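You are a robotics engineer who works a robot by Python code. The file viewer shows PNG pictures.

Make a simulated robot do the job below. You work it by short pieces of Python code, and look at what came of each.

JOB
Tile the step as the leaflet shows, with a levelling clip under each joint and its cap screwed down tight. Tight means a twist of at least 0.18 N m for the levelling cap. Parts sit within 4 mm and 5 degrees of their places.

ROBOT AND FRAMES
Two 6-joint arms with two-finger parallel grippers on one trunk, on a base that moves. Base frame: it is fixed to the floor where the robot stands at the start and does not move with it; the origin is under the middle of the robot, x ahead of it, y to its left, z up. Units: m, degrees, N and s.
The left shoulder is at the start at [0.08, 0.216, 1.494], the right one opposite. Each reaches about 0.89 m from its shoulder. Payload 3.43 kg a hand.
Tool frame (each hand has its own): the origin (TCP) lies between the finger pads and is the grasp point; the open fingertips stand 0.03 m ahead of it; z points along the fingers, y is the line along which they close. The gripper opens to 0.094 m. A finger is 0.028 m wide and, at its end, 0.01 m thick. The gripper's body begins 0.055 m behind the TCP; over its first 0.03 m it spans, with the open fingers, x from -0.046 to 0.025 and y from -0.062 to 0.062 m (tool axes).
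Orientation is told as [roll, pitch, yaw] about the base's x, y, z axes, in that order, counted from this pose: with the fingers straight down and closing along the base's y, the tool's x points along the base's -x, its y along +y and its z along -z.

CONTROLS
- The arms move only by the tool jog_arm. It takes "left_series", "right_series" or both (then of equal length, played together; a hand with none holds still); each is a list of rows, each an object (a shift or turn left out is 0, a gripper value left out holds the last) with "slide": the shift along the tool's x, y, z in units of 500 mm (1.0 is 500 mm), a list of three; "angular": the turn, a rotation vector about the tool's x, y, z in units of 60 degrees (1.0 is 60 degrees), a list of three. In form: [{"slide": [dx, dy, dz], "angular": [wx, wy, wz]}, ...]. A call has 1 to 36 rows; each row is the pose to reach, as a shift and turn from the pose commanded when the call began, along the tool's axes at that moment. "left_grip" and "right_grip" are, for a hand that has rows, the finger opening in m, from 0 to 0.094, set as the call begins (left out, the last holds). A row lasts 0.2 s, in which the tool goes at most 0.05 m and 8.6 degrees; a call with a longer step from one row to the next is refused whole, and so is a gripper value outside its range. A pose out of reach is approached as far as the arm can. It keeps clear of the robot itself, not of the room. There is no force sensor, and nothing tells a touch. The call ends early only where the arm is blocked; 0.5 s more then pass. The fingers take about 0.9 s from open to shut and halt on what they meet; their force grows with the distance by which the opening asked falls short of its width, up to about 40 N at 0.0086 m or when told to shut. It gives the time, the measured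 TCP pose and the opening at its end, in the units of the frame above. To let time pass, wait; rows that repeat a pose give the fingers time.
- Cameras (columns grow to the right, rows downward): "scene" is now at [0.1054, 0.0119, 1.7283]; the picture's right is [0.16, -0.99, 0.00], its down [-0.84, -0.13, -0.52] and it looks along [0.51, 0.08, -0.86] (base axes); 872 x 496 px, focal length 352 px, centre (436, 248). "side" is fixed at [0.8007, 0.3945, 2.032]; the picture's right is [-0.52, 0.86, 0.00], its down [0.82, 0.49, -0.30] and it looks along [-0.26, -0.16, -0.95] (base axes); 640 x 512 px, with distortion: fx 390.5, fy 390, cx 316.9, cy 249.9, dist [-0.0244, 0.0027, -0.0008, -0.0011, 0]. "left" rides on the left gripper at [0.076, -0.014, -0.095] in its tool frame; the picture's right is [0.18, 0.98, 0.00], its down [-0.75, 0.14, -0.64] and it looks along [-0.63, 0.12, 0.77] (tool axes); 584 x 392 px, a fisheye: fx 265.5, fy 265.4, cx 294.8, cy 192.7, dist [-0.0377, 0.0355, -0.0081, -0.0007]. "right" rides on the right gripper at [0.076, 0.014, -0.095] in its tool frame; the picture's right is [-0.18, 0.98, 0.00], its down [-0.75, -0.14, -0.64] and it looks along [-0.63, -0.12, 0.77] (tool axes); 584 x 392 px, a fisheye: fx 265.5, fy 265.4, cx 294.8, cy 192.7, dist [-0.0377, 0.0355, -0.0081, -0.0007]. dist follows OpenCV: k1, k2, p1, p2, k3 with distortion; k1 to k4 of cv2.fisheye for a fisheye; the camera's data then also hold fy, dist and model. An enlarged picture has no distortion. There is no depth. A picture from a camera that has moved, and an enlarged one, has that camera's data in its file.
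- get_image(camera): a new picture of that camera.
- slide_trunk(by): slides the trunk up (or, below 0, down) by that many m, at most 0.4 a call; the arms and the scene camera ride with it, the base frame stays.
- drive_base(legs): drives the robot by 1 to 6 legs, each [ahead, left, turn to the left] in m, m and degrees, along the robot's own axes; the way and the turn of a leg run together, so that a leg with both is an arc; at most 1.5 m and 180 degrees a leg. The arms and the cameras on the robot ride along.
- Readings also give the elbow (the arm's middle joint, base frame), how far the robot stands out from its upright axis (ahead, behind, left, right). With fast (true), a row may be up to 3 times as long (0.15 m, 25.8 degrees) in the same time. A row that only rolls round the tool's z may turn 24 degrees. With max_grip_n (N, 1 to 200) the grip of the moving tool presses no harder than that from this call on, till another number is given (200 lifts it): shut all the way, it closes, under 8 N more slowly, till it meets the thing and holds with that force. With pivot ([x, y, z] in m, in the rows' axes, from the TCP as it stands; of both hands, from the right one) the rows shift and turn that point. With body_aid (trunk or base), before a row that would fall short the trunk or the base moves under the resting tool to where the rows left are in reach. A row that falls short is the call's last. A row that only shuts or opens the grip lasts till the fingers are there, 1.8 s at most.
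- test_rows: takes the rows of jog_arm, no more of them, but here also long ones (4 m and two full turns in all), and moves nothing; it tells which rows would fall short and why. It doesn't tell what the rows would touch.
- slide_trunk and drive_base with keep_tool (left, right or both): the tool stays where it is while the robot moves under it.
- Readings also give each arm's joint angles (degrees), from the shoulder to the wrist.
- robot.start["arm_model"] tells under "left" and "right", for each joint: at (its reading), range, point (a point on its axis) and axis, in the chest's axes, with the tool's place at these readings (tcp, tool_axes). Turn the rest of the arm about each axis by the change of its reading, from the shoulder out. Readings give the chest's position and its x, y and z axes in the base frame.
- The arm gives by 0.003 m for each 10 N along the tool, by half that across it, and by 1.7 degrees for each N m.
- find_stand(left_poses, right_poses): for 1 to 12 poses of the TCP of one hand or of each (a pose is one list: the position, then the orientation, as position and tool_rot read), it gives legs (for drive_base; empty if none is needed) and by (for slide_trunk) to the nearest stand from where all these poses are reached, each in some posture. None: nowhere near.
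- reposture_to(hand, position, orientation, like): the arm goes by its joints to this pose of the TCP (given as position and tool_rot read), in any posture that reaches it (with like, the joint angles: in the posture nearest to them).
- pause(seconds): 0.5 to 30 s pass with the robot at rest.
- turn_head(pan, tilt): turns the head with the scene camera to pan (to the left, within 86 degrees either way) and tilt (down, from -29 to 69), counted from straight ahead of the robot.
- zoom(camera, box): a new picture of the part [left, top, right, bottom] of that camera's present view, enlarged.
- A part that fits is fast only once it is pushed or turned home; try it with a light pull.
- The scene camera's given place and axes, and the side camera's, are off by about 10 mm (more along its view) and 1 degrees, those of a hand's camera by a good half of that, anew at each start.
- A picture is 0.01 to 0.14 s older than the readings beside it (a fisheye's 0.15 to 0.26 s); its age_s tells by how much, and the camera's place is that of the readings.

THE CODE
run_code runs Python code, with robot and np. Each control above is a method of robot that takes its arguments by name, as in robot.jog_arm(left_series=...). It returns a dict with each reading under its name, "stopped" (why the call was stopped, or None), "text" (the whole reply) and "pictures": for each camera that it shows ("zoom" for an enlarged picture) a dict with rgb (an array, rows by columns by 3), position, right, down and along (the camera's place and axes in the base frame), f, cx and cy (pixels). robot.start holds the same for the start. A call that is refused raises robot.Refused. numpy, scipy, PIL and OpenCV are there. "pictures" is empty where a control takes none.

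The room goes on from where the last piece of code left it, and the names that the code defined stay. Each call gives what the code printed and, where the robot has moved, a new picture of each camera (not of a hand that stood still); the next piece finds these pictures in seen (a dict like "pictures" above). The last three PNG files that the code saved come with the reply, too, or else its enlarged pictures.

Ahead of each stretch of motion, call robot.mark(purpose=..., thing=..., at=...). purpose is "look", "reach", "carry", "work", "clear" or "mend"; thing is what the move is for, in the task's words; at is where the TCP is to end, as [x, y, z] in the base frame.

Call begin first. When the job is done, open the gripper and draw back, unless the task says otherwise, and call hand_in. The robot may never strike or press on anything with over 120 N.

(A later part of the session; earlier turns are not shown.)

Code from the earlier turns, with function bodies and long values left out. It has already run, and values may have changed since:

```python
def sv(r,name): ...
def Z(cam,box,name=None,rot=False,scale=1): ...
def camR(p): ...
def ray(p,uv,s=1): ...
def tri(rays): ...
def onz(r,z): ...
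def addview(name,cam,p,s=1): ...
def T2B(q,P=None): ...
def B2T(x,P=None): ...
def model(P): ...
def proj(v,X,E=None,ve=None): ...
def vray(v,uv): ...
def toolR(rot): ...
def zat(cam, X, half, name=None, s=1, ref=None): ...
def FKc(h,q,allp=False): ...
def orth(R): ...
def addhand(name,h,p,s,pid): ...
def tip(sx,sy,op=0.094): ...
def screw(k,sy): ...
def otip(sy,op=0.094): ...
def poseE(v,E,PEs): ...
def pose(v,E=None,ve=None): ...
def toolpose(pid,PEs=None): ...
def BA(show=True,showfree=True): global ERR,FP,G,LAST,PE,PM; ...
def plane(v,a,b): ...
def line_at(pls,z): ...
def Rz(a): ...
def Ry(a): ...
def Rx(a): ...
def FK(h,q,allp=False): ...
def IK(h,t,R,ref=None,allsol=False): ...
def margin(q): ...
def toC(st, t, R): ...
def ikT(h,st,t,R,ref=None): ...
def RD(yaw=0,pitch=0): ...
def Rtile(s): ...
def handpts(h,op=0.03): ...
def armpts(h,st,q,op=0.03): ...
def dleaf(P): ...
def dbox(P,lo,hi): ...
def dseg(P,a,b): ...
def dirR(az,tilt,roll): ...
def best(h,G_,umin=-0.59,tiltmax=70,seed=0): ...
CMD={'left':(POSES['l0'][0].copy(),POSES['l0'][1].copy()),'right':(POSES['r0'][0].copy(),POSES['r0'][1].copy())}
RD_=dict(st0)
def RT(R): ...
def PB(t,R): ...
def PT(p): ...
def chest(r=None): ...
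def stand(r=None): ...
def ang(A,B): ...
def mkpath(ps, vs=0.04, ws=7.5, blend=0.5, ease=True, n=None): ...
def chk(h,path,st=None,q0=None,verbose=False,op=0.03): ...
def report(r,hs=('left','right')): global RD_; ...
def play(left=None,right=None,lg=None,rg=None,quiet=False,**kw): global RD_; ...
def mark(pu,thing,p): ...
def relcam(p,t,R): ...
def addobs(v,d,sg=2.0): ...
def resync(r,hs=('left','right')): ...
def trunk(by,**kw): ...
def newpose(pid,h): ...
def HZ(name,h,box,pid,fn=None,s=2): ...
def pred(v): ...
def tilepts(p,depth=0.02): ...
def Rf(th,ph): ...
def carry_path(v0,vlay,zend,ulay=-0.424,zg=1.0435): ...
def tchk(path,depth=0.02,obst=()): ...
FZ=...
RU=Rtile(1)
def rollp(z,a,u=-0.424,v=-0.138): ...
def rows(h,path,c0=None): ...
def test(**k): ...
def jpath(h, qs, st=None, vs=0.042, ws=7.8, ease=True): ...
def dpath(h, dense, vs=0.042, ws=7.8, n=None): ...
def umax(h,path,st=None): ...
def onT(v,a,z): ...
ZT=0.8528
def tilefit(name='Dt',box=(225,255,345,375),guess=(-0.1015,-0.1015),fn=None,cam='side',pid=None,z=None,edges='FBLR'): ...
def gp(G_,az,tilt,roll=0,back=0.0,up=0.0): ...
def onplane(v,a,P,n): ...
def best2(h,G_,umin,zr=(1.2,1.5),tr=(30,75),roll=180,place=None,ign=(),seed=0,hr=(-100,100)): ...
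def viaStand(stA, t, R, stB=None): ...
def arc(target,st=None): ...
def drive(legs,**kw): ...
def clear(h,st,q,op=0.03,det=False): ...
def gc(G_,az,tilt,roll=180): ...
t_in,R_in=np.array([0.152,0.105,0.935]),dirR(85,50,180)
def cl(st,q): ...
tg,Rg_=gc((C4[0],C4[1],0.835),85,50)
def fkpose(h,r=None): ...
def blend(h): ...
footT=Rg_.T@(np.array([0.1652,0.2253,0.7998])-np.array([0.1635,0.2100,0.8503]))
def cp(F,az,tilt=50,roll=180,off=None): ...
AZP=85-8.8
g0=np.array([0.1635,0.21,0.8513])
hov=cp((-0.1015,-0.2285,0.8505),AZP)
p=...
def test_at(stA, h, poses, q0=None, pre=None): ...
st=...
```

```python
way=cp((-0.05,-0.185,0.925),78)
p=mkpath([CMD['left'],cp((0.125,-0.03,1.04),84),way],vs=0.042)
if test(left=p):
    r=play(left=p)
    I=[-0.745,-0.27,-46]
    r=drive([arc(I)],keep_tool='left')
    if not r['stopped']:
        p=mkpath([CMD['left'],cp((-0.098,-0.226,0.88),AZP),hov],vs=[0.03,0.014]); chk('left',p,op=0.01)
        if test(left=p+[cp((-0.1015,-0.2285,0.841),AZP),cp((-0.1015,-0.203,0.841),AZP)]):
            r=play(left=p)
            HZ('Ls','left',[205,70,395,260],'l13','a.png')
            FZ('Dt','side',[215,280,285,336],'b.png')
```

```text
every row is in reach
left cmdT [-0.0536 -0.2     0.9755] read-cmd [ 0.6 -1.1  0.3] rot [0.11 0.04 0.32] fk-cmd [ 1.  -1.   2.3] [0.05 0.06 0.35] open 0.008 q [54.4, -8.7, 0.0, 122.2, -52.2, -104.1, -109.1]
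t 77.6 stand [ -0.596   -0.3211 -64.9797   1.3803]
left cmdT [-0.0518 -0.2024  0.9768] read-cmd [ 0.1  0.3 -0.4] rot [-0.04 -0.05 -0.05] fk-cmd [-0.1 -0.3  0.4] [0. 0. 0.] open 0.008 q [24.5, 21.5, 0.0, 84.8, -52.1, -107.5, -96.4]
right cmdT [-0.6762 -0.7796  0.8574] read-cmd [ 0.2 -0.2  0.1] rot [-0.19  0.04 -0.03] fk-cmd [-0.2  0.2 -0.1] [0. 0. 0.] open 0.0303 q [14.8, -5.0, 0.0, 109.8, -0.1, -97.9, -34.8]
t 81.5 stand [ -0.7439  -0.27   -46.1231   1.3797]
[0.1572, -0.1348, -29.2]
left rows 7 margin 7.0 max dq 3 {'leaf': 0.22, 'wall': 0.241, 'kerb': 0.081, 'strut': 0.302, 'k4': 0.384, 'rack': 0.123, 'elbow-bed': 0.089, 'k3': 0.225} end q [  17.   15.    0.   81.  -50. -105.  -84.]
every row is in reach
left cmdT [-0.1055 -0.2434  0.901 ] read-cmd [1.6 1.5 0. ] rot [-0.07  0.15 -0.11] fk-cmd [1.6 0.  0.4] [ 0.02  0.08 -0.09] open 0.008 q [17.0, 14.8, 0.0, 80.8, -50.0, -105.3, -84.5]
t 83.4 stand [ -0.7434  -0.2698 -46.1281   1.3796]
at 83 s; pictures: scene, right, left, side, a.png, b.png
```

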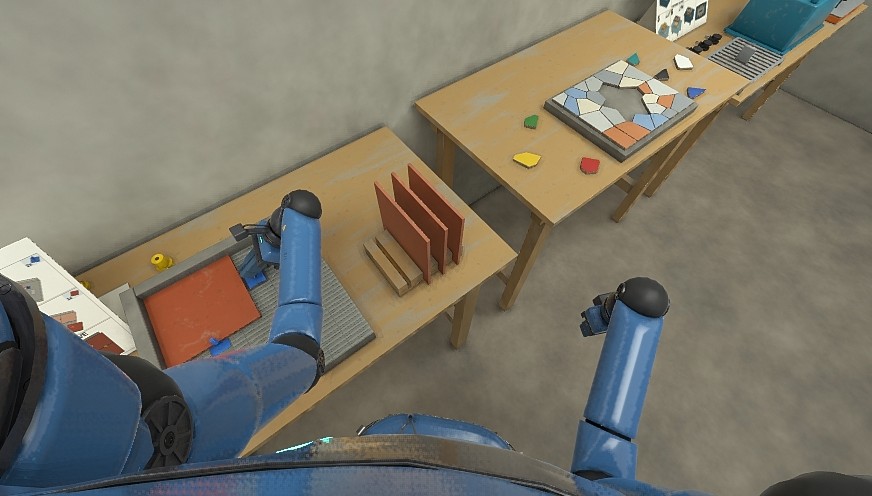

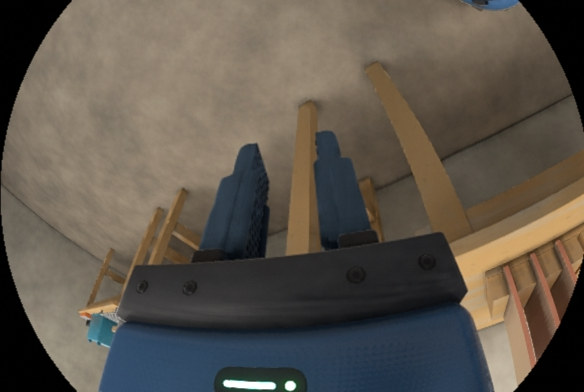

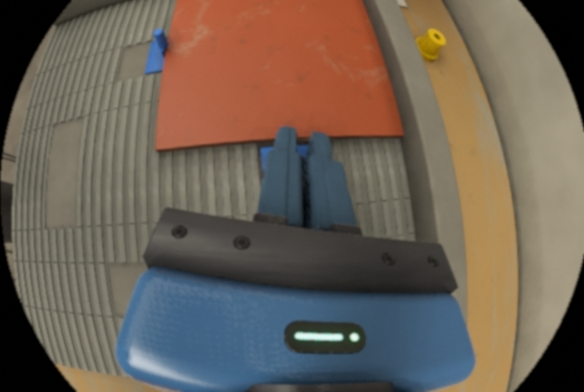

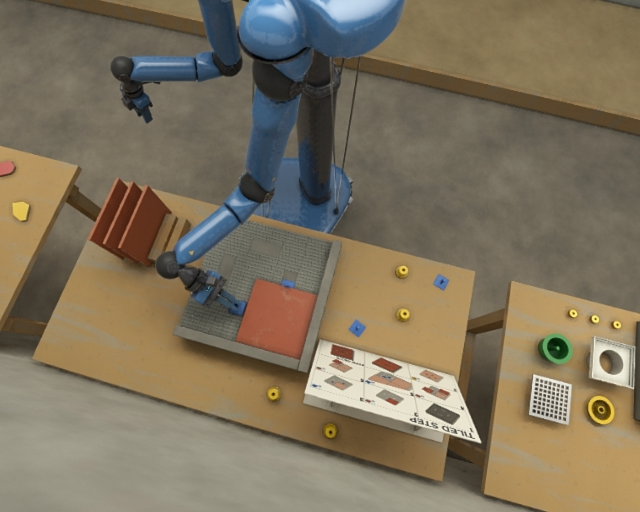

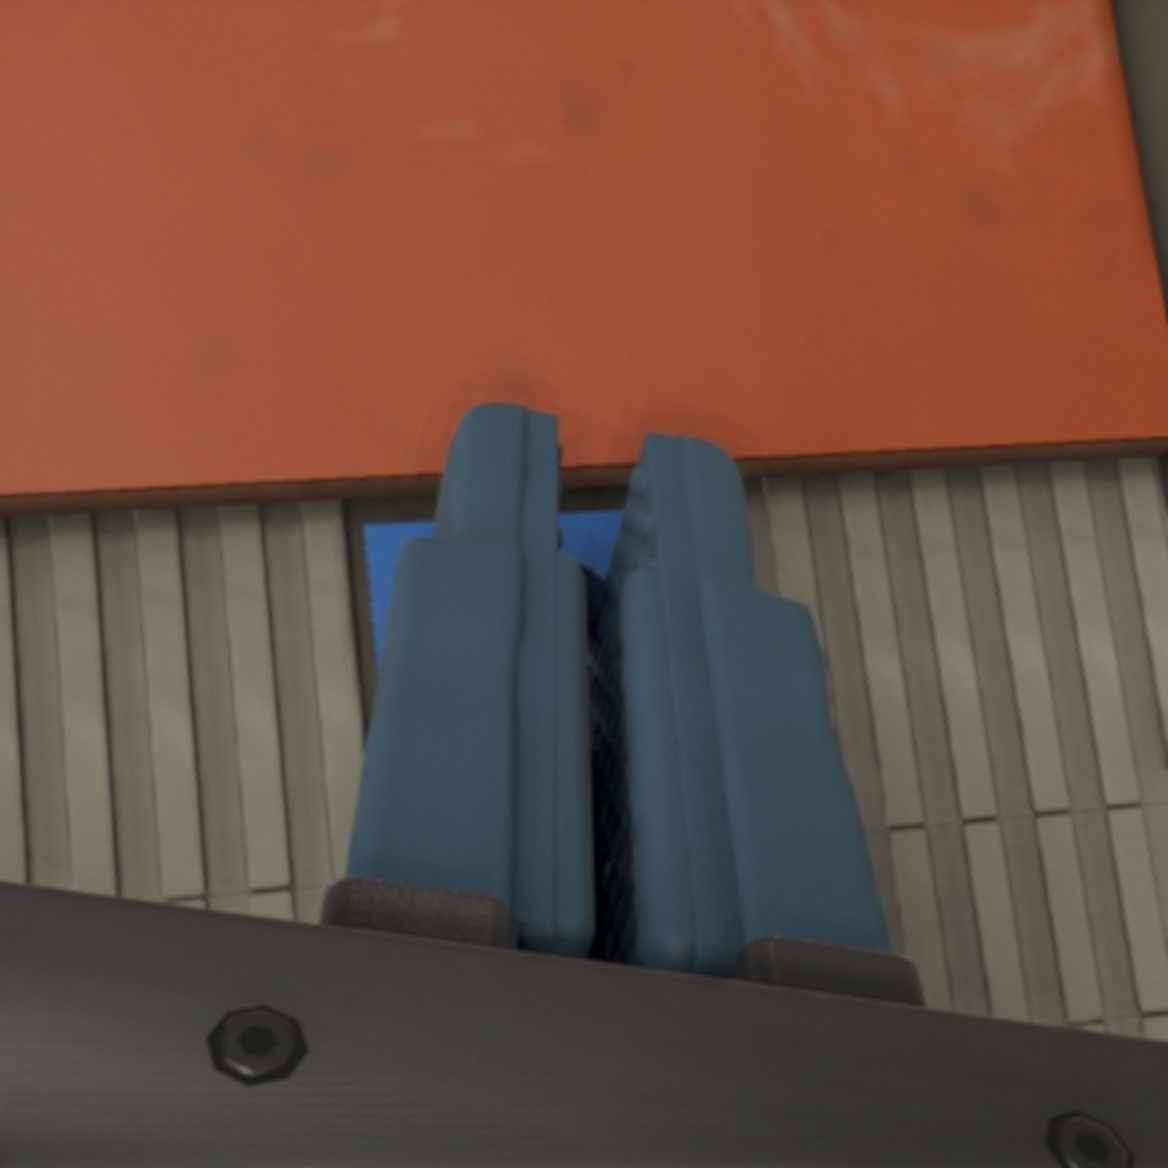

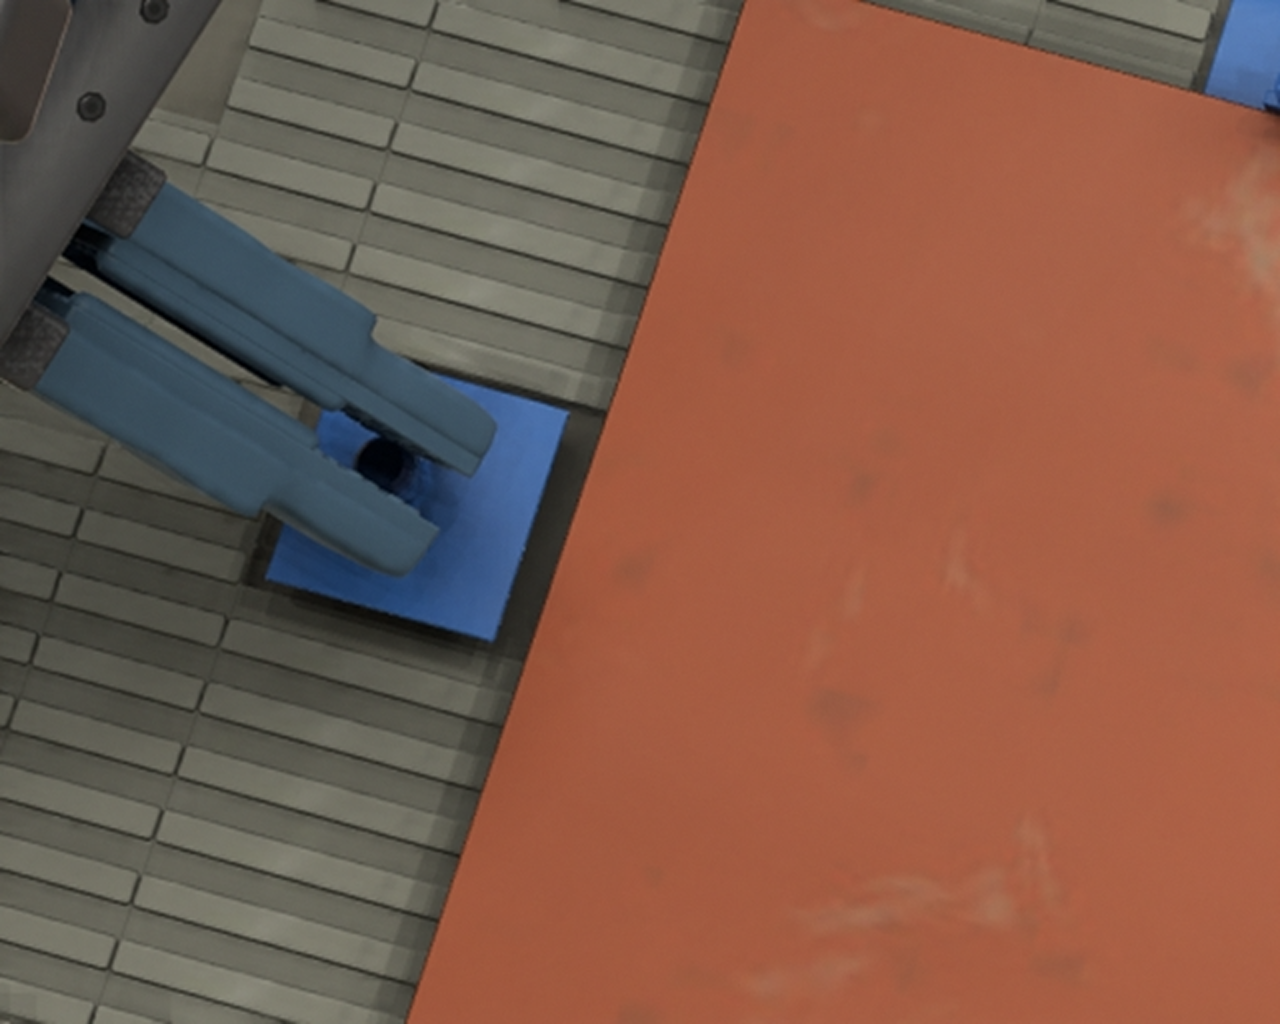

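```python
zf=0.852
P=[onT('Dt',a,zf) for a in((569,412),(495,641),(266,579))]; print('foot',P,(P[0]+P[2])/2,np.degrees(np.arctan2(*(P[1]-P[0])[1::-1])))
print('pocket',[onT('Dt',a,0.8435) for a in((604,412),(521,658),(238,586),(353,258))])
print('hand foot',[onT('Ls',a,zf) for a in((363,523),(622,511))],'pocket',[onT('Ls',a,0.8435) for a in((343,502),(760,480))],'tile',[onT('Ls',a,ZT) for a in((0,495),(1160,438))])
FZ('St','scene',[225,250,295,310],'c.png',pid=None)
```

```text
foot [array([-0.1212, -0.2078,  0.852 ]), array([-0.0815, -0.2076,  0.852 ]), array([-0.0812, -0.2478,  0.852 ])] [-0.1012 -0.2278  0.852 ] 0.2098600062356073
pocket [array([-0.1237, -0.2039,  0.8435]), array([-0.0806, -0.2044,  0.8435]), array([-0.0796, -0.2541,  0.8435]), array([-0.1376, -0.2534,  0.8435])]
hand foot [array([-0.1205, -0.2069,  0.852 ]), array([-0.0857, -0.2074,  0.852 ])] pocket [array([-0.1226, -0.2009,  0.8435]), array([-0.063 , -0.2013,  0.8435])] tile [array([-0.1656, -0.2006,  0.8528]), array([-0.006 , -0.2017,  0.8528])]
at 83 s; pictures: c.png
```

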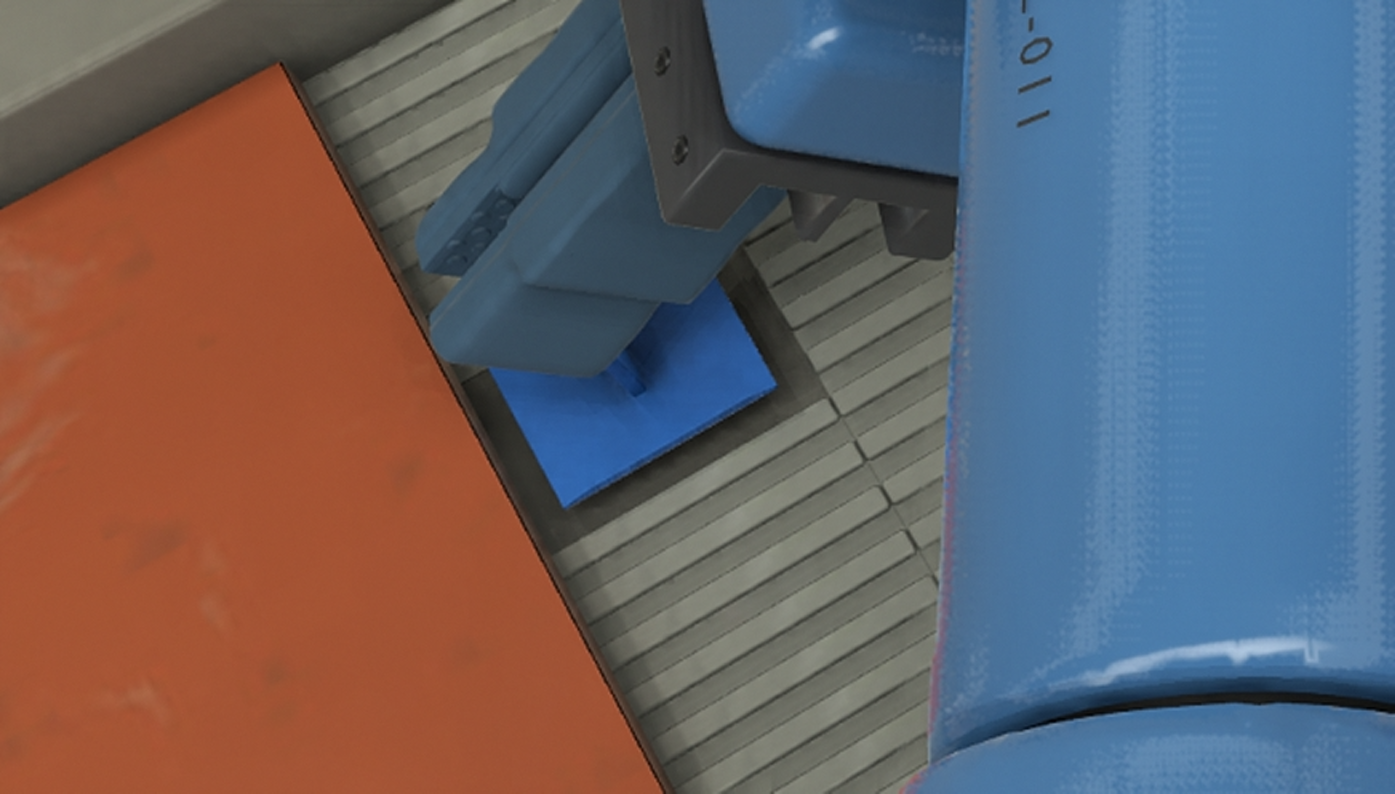

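```python
dn=cp((-0.1021,-0.2280,0.8412),AZP-0.4)
r=play(left=mkpath([CMD['left'],dn],vs=0.005))
FZ('Dt','side',[215,280,285,336],'b.png'); FZ('St','scene',[225,250,295,310],'c.png',pid=None)
```

```text
left cmdT [-0.1062 -0.2428  0.8917] read-cmd [0.7 0.1 2.2] rot [-0.09 -0.37 -0.32] fk-cmd [0.  0.  1.8] [-0.17 -0.34 -0.18] open 0.008 q [16.9, 14.4, 0.0, 79.9, -49.7, -103.9, -83.4]
t 84.5 stand [ -0.7456  -0.2691 -46.1281   1.3795]
at 84 s; pictures: scene, left, side, b.png, c.png
```

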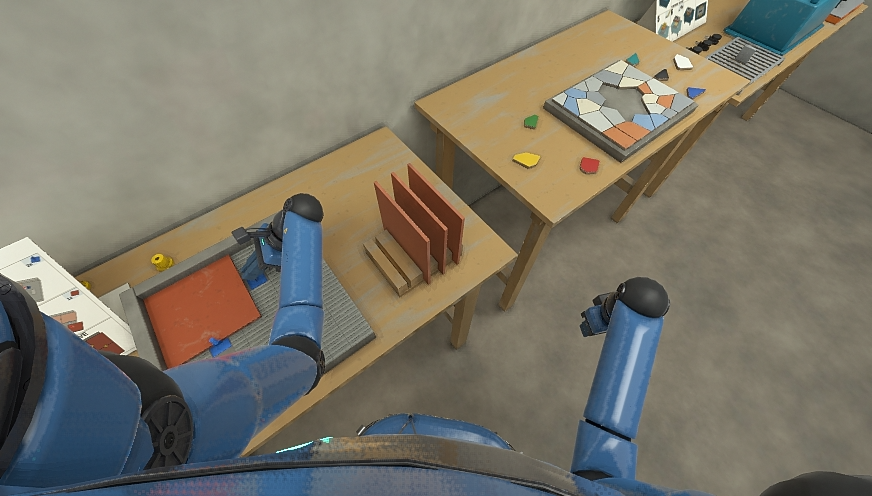

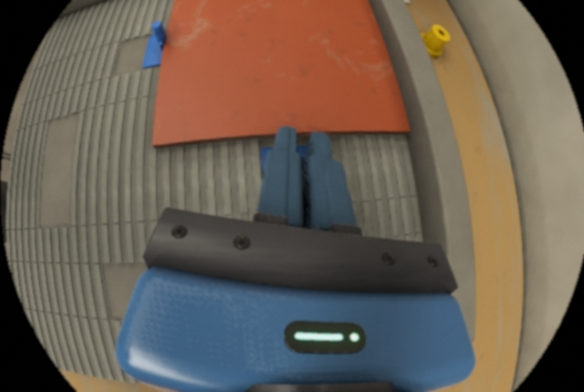

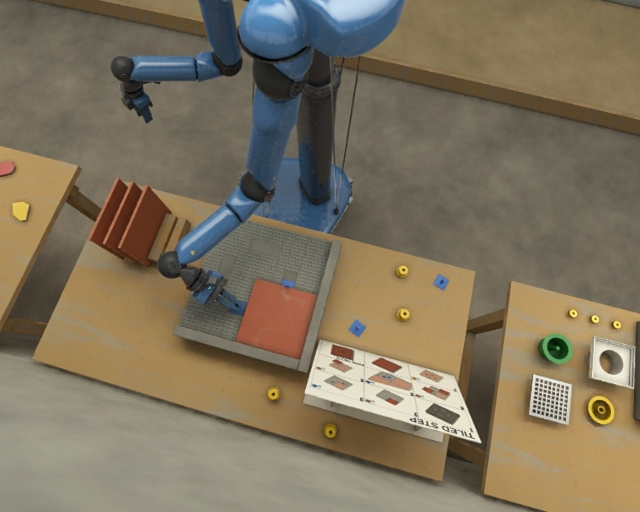

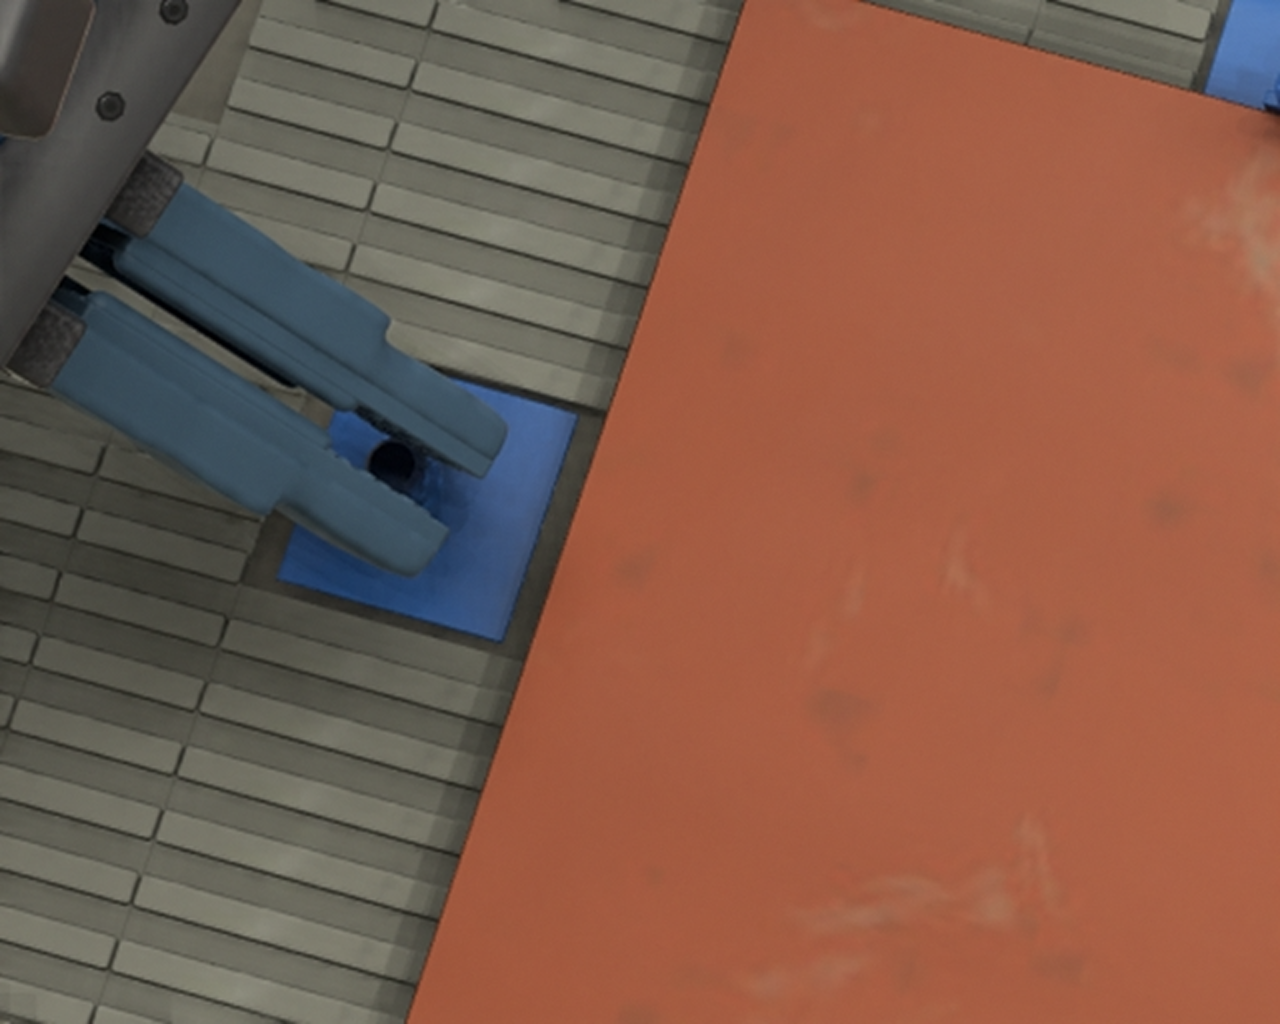

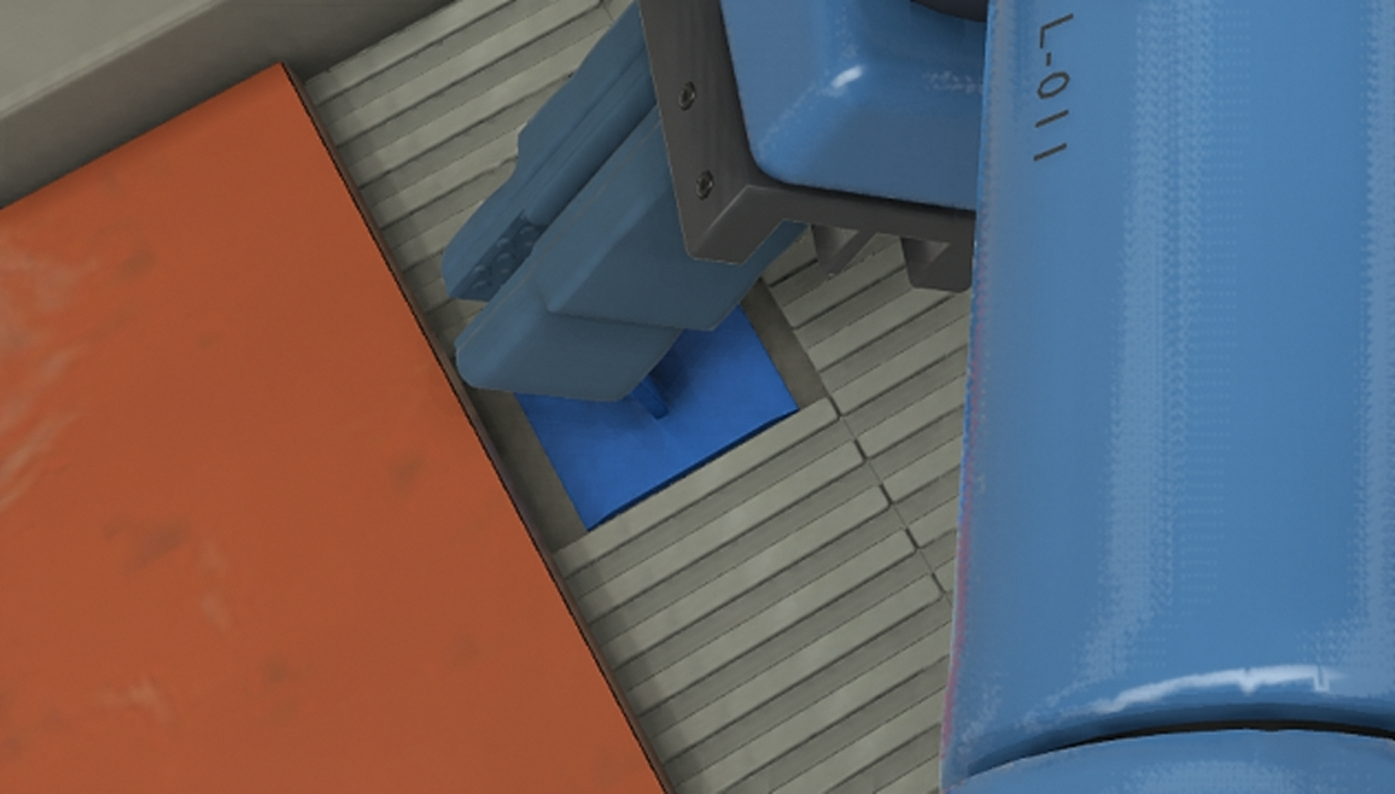

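```python
P=[onT('Dt',a,0.8435) for a in((578,414),(502,641),(277,580))]; c=(P[0]+P[2])/2; print(c)
fin=cp((-0.1021-(c[0]+0.1018),-0.2280+(-0.2032-c[1]),0.8417),AZP-0.4)
mark('work','levelling clip',fin)
r=play(left=mkpath([CMD['left'],fin],vs=0.005))
FZ('Dt','side',[215,280,285,336],'b.png'); FZ('St','scene',[215,245,285,305],'c.png',pid=None)
tilefit('Du',guess=(-0.1015,-0.1015))
```

```text
[-0.1023 -0.2281  0.8435]
left cmdT [-0.1058 -0.218   0.8922] read-cmd [1.9 0.  0.8] rot [-0.16 -0.23 -0.07] fk-cmd [0.9 1.3 1.8] [-0.28 -0.14 -0.12] open 0.008 q [19.9, 12.4, 0.0, 82.8, -49.9, -102.3, -86.1]
t 86.1 stand [ -0.7436  -0.2686 -46.1281   1.3802]
Du {'F': (-0.2013, -0.27, 24), 'B': (-0.0023, -0.22, 24), 'L': (-0.0032, -0.07, 24), 'R': (-0.2016, -0.31, 23)} centre [-0.1018, -0.1024]
at 86 s; pictures: scene, left, side, b.png, c.png
```

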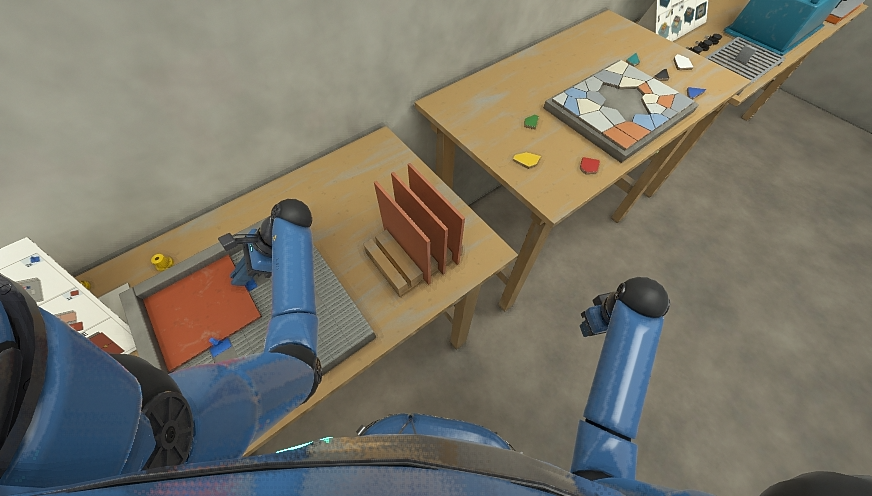

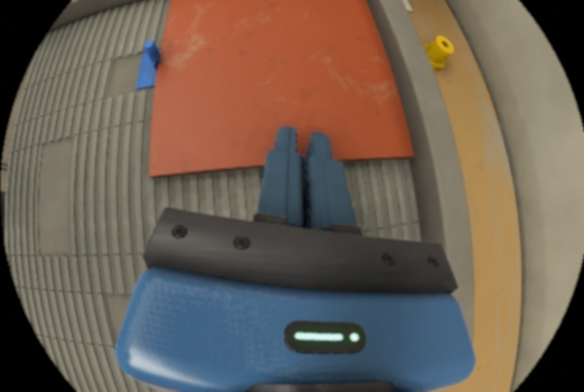

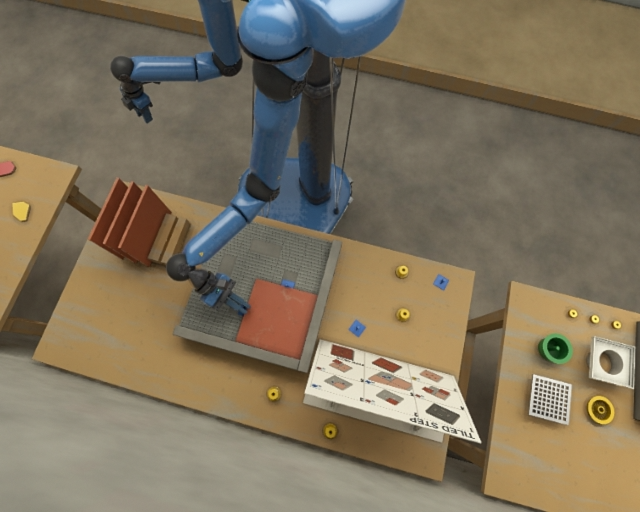

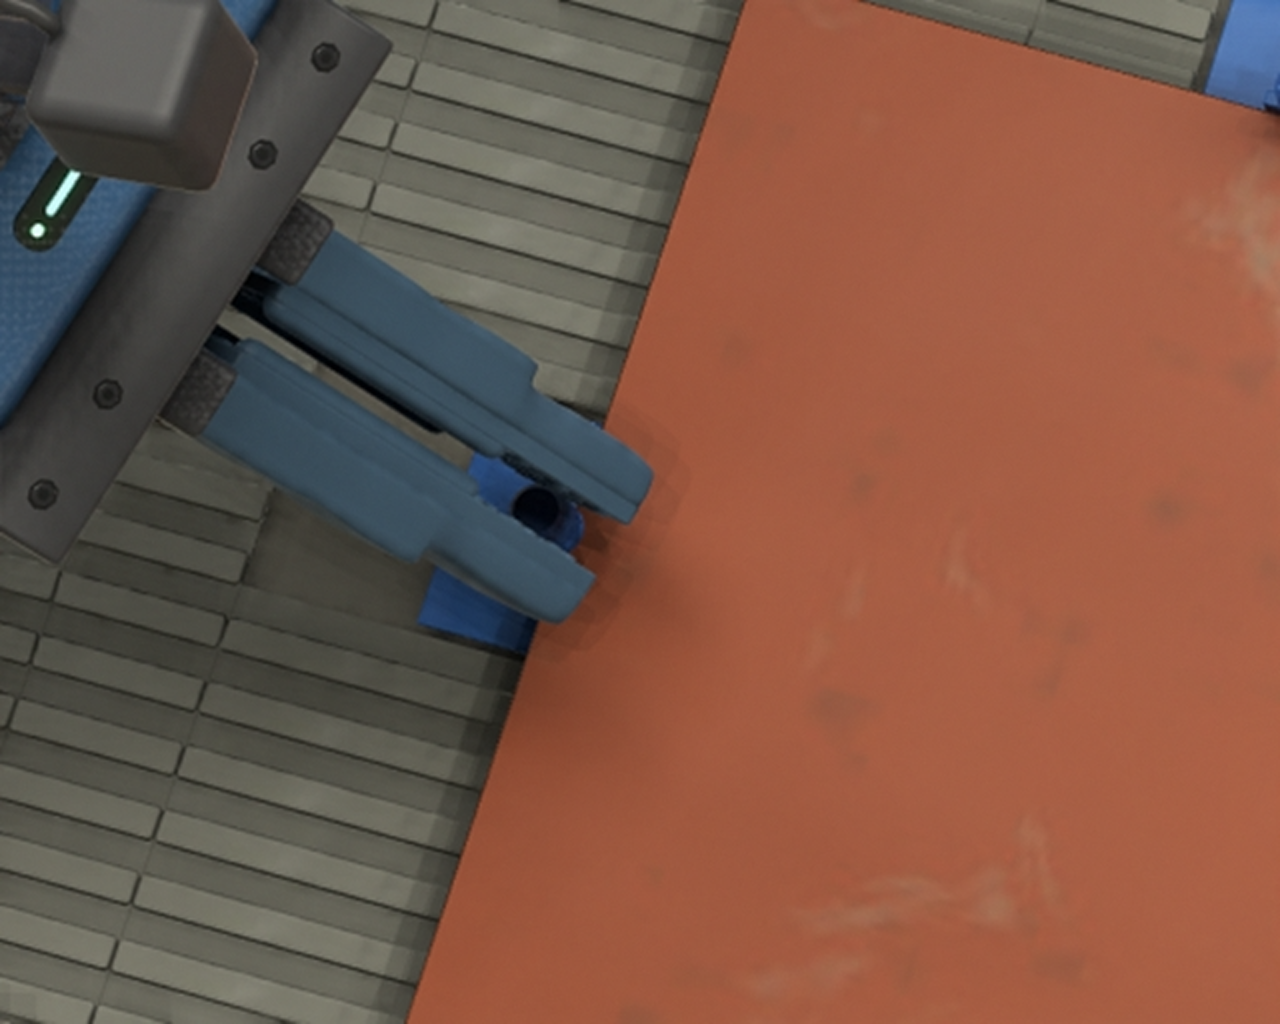

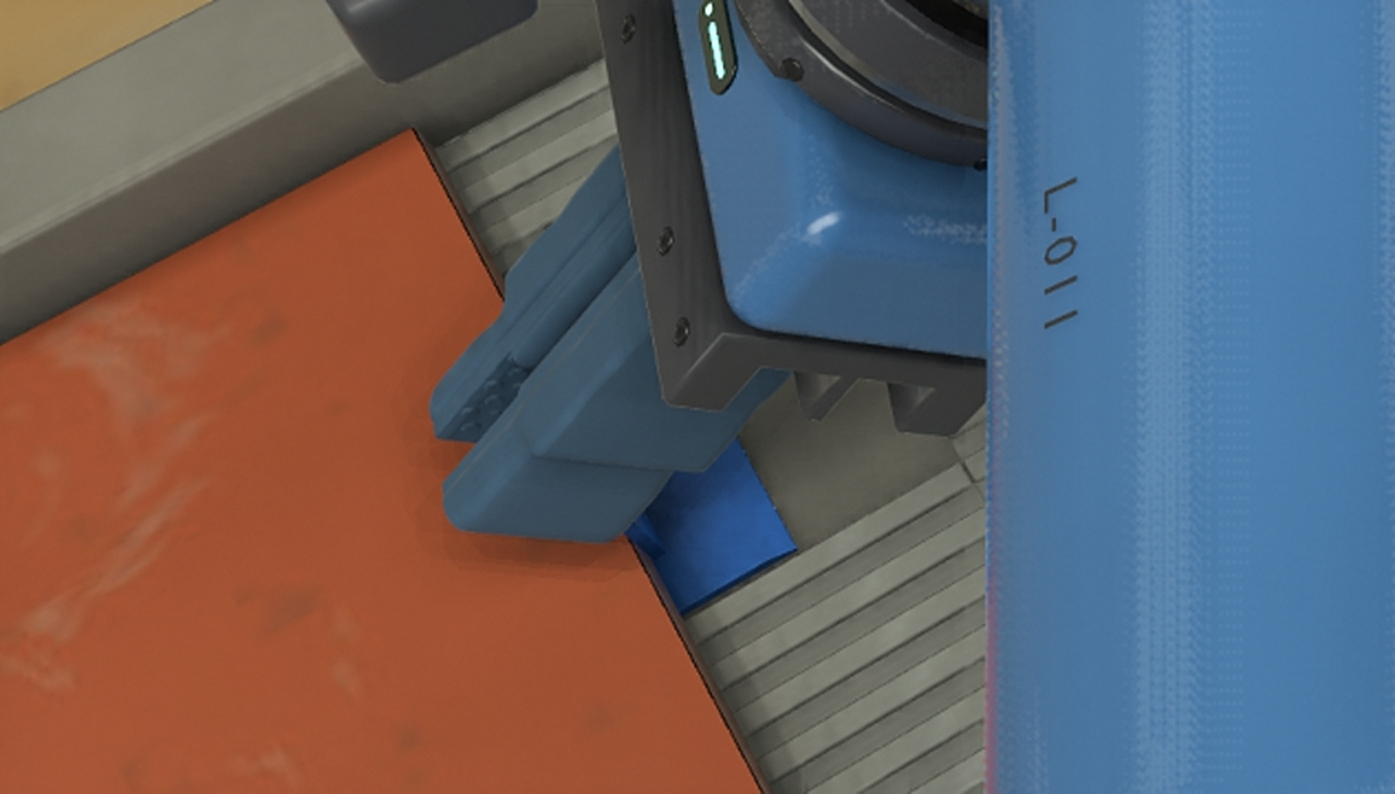

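```python
print('rear corner',onT('Dt',(419,623),0.8435))
for A in([-0.87,-0.13,-10],[-0.89,-0.13,-8],[-0.90,-0.13,-5],[-0.88,-0.08,-5],[-0.86,-0.08,-5],[-0.87,-0.11,0],[-0.86,-0.05,0]):
    ps=[((-0.421,-0.106,0.87),RU),((-0.421,-0.106,0.848),RU),((-0.45,-0.115,0.848),RU),((-0.48,-0.15,0.848),RU)]
    a=test_at(A,'right',ps,q0=np.array([-60,0,0,70,70,48,27]),pre=[[-20,0,0,95,40,-20,0]])
    ps=[((-0.421,-0.312,0.87),RU),((-0.421,-0.312,0.848),RU),((-0.48,-0.32,0.848),RU)]
    b=test_at(A,'right',ps,q0=np.array([-30,0,0,70,40,40,60]),pre=[[-10,0,0,95,20,-20,20]])
    st=A+[1.38]; qs=[ikT('right',st,(-0.2545,-0.652,0.9935),RD()),ikT('right',st,(-0.2545,-0.56,1.047),RD()),ikT('right',st,(-0.215,-0.305,0.878),RD())]
    print(A,a,'|',b,'|',[None if q is None else q[[3,5]].round(0).tolist() for q in qs])
```

```text
rear corner [-0.0817 -0.2227  0.8435]
[-0.87, -0.13, -10] [n0=11] right hand would fall short: row 12, 13, 14, 15 (row 12: the arm would meet the robot's body; short by 0.007 m and 1.0 degrees; no clear posture reach | ok | [[35.0, -93.0], [61.0, -111.0], None]
[-0.89, -0.13, -8] [n0=11] right hand would fall short: row 13, 14, 15 (row 13: the arm would meet the robot's body; short by 0.021 m and 0.0 degrees; another posture of the arm | ok | [[20.0, -85.0], [56.0, -108.0], None]
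[-0.9, -0.13, -5] ok | ok | [[21.0, -85.0], [57.0, -109.0], None]
[-0.88, -0.08, -5] ok | ok | [None, [56.0, -108.0], [32.0, -81.0]]
[-0.86, -0.08, -5] ok | ok | [[33.0, -92.0], [64.0, -112.0], [46.0, -87.0]]
[-0.87, -0.11, 0] ok | ok | [[47.0, -99.0], [70.0, -115.0], [50.0, -89.0]]
[-0.86, -0.05, 0] ok | [n0=11] right hand would fall short: row 14 (row 14: the arm would meet the robot's body; short by 0.033 m and 0.0 degrees; the last pose is in reach with the | [[28.0, -90.0], [64.0, -112.0], [54.0, -91.0]]
at 86 s; pictures: scene, side
```

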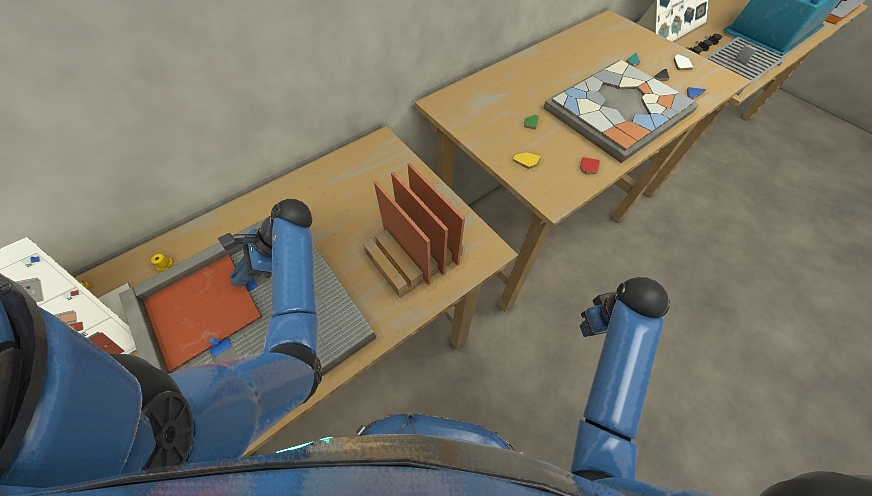

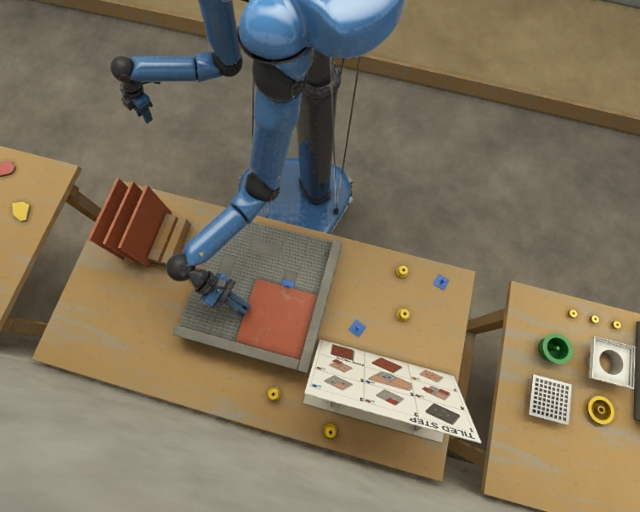

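```python
A=[-0.868,-0.095,-4,stand()[3]]
C3=B2T(FP['s3']); print(C3)
tl,Rl=PT(gp((C3[0],C3[1],0.82),38,30,up=0.11)); tr_,Rr=np.array([-0.262,-0.56,1.072]),RD(0,8)
ql=ikT('left',A,tl,Rl); qr=ikT('right',A,tr_,Rr); print(ql.round(0),qr.round(0))
t,R=CMD['left']; up1=(t-R[:,2]*0.02+[0,0,0.03],R)
q2=ikT('left',stand(),*PT(up1),np.array(RD_['left_joint angles']))
qm=(q2+ql)/2; qm[1]+=3; qm[3]+=3
dl=jpath('left',[q2,qm,ql]); dr=jpath('right',[RD_['right_joint angles'],qr])
pl=mkpath([CMD['left'],up1]+dl[4::4]+[dl[-1]],vs=[0.018]+[0.045]*30,ws=8.4)
pr=dpath('right',dr[::4]+[dr[-1]],vs=0.045,ws=8.4,n=len(pl))
chk('left',pl); chk('right',pr); print([PT(p)[0].round(2).tolist() for p in pl[::2]]); print([PT(p)[0].round(2).tolist() for p in pr[::3]])
for s in np.linspace(0,1,9):
    st=list(np.array(stand())*(1-s)+np.array(A)*s)
    print(round(s,2),{k:round(float(v),2) for k,v in clear('left',st,ql,0.03,True).items() if v<0.1},{k:round(float(v),3) for k,v in clear('right',st,qr,0.03,True).items() if v<0.1})
ok=test(left=pl,right=pr)
```

```text
[-0.3565  0.3712  0.8335]
[ 34.   6.   0. 111.  -4. -87.   8.] [  21.   44.    0.   77.    4. -114.  -24.]
left rows 19 margin 7.2 max dq 7 {'leaf': 0.235, 'wall': 0.249, 'kerb': 0.075, 'strut': 0.336, 'k4': 0.399, 'rack': 0.141, 'elbow-bed': 0.085, 'k3': 0.229} end q [ 34.   6.   0. 111.  -4. -87.   8.]
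right rows 19 margin 1.4 max dq 3 {'leaf': 0.897, 'wall': 0.79, 'kerb': 0.63, 'strut': 0.996, 'k4': 1.129, 'rack': 0.291, 'elbow-bed': 0.398, 'k3': 0.993} end q [  21.   44.    0.   77.    4. -114.  -24.]
[[-0.11, -0.22, 0.9], [-0.11, -0.23, 0.93], [-0.1, -0.24, 0.94], [-0.08, -0.24, 0.95], [-0.07, -0.25, 0.96], [-0.06, -0.25, 0.96], [-0.05, -0.26, 0.97], [-0.05, -0.26, 0.97], [-0.06, -0.26, 0.96], [-0.07, -0.26, 0.96]]
[[-0.67, -0.79, 0.86], [-0.65, -0.83, 0.88], [-0.64, -0.88, 0.91], [-0.62, -0.92, 0.95], [-0.61, -0.96, 0.99], [-0.61, -1.0, 1.03], [-0.61, -1.02, 1.07]]
0.0 {'kerb': 0.07, 'elbow-bed': 0.1} {}
0.12 {'kerb': 0.09, 'elbow-bed': 0.1} {}
0.25 {'kerb': 0.09} {}
0.38 {'kerb': 0.05} {}
0.5 {'kerb': 0.05} {}
0.62 {} {'rack': 0.096}
0.75 {} {'rack': 0.039}
0.88 {} {'rack': 0.029}
1.0 {} {'rack': 0.029}
every row is in reach
at 86 s; pictures: scene, side
```

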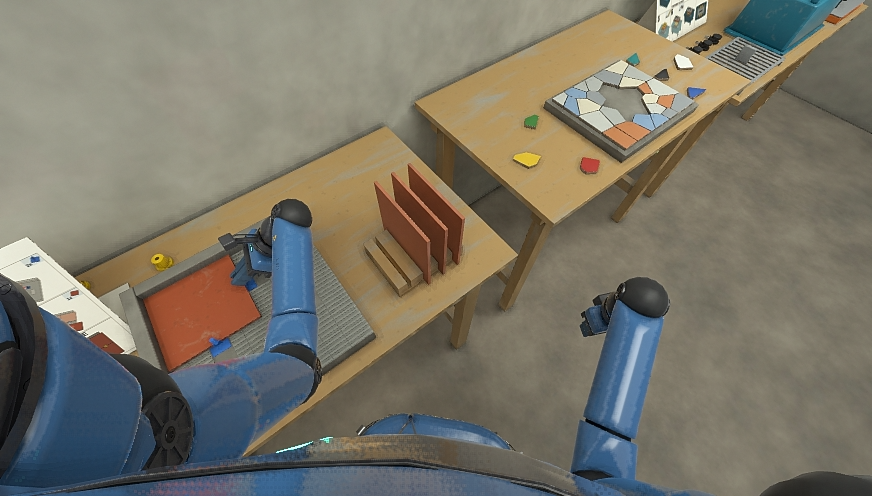

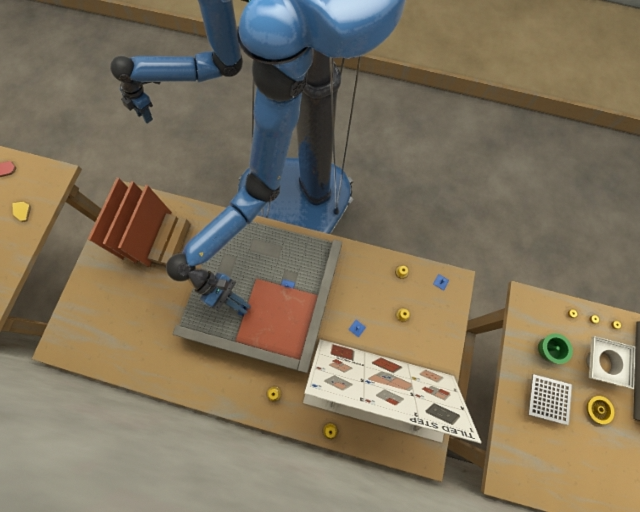

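```python
mark('clear','levelling clip',pl[-1])
play(left=[CMD['left']],lg=0.03,max_grip_n=200,quiet=True)
r=play(left=pl,right=pr,rg=0.028)
if not r['stopped']:
    mark('reach','tile',PB((-0.2545,-0.56,0.9935),RD()))
    r=drive([arc(A)])
    HZ('Rh','right',[150,0,400,250],'r6','a.png'); pred('Rh')
    FZ('Dt','side',[225,262,315,334],'b.png')
```

```text
left cmdT [-0.0665 -0.2649  0.9559] read-cmd [-0.7 -0.5 -0.4] rot [-0.19 -0.1   0.17] fk-cmd [0.6 0.2 1.1] [-0.14 -0.06  0.14] open 0.0298 q [33.7, 5.8, 0.0, 111.1, -4.1, -87.1, 7.6]
right cmdT [-0.6061 -1.0199  1.0719] read-cmd [0.9 0.4 0.3] rot [-0.09  0.2   0.14] fk-cmd [0.2 1.7 2. ] [-0.11  0.2   0.12] open 0.0284 q [21.3, 43.5, 0.0, 77.9, 3.5, -114.1, -23.8]
t 91.0 stand [ -0.7436  -0.2688 -46.1281   1.3802]
left cmdT [-0.3631  0.3576  0.956 ] read-cmd [ 0.8 -0.6  0. ] rot [-0.13 -0.13 -0.02] fk-cmd [-0.8  0.6 -0. ] [0. 0. 0.] open 0.0298 q [33.7, 5.7, 0.0, 111.2, -4.2, -87.2, 7.4]
right cmdT [-0.2686 -0.5647  1.0743] read-cmd [ 0.7 -0.1 -0. ] rot [ 0.07 -0.15 -0.04] fk-cmd [-0.7  0.1  0. ] [0. 0. 0.] open 0.0284 q [21.4, 43.5, 0.0, 78.0, 3.5, -114.2, -23.9]
t 93.8 stand [-0.8683 -0.0931 -4.6681  1.3794]
[-0.0114, 0.0, 12.2]
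Rh {'bwRB': (1148, 975), 'bwRF': (1158, 938), 'rkBL': (937, 629), 'rkBLb': (912, 573), 'rkBR': (872, 644), 'rkFL': (936, 45), 'rkFLb': (900, 40), 'rkFR': (832, 75), 't1far': (946, 1014), 't2far': (781, 1038), 't2near': (561, 69), 't3far': (624, 1058), 't3near': (208, 169), 't4far': (472, 1077)}
at 94 s; pictures: scene, right, left, side, a.png, b.png
```

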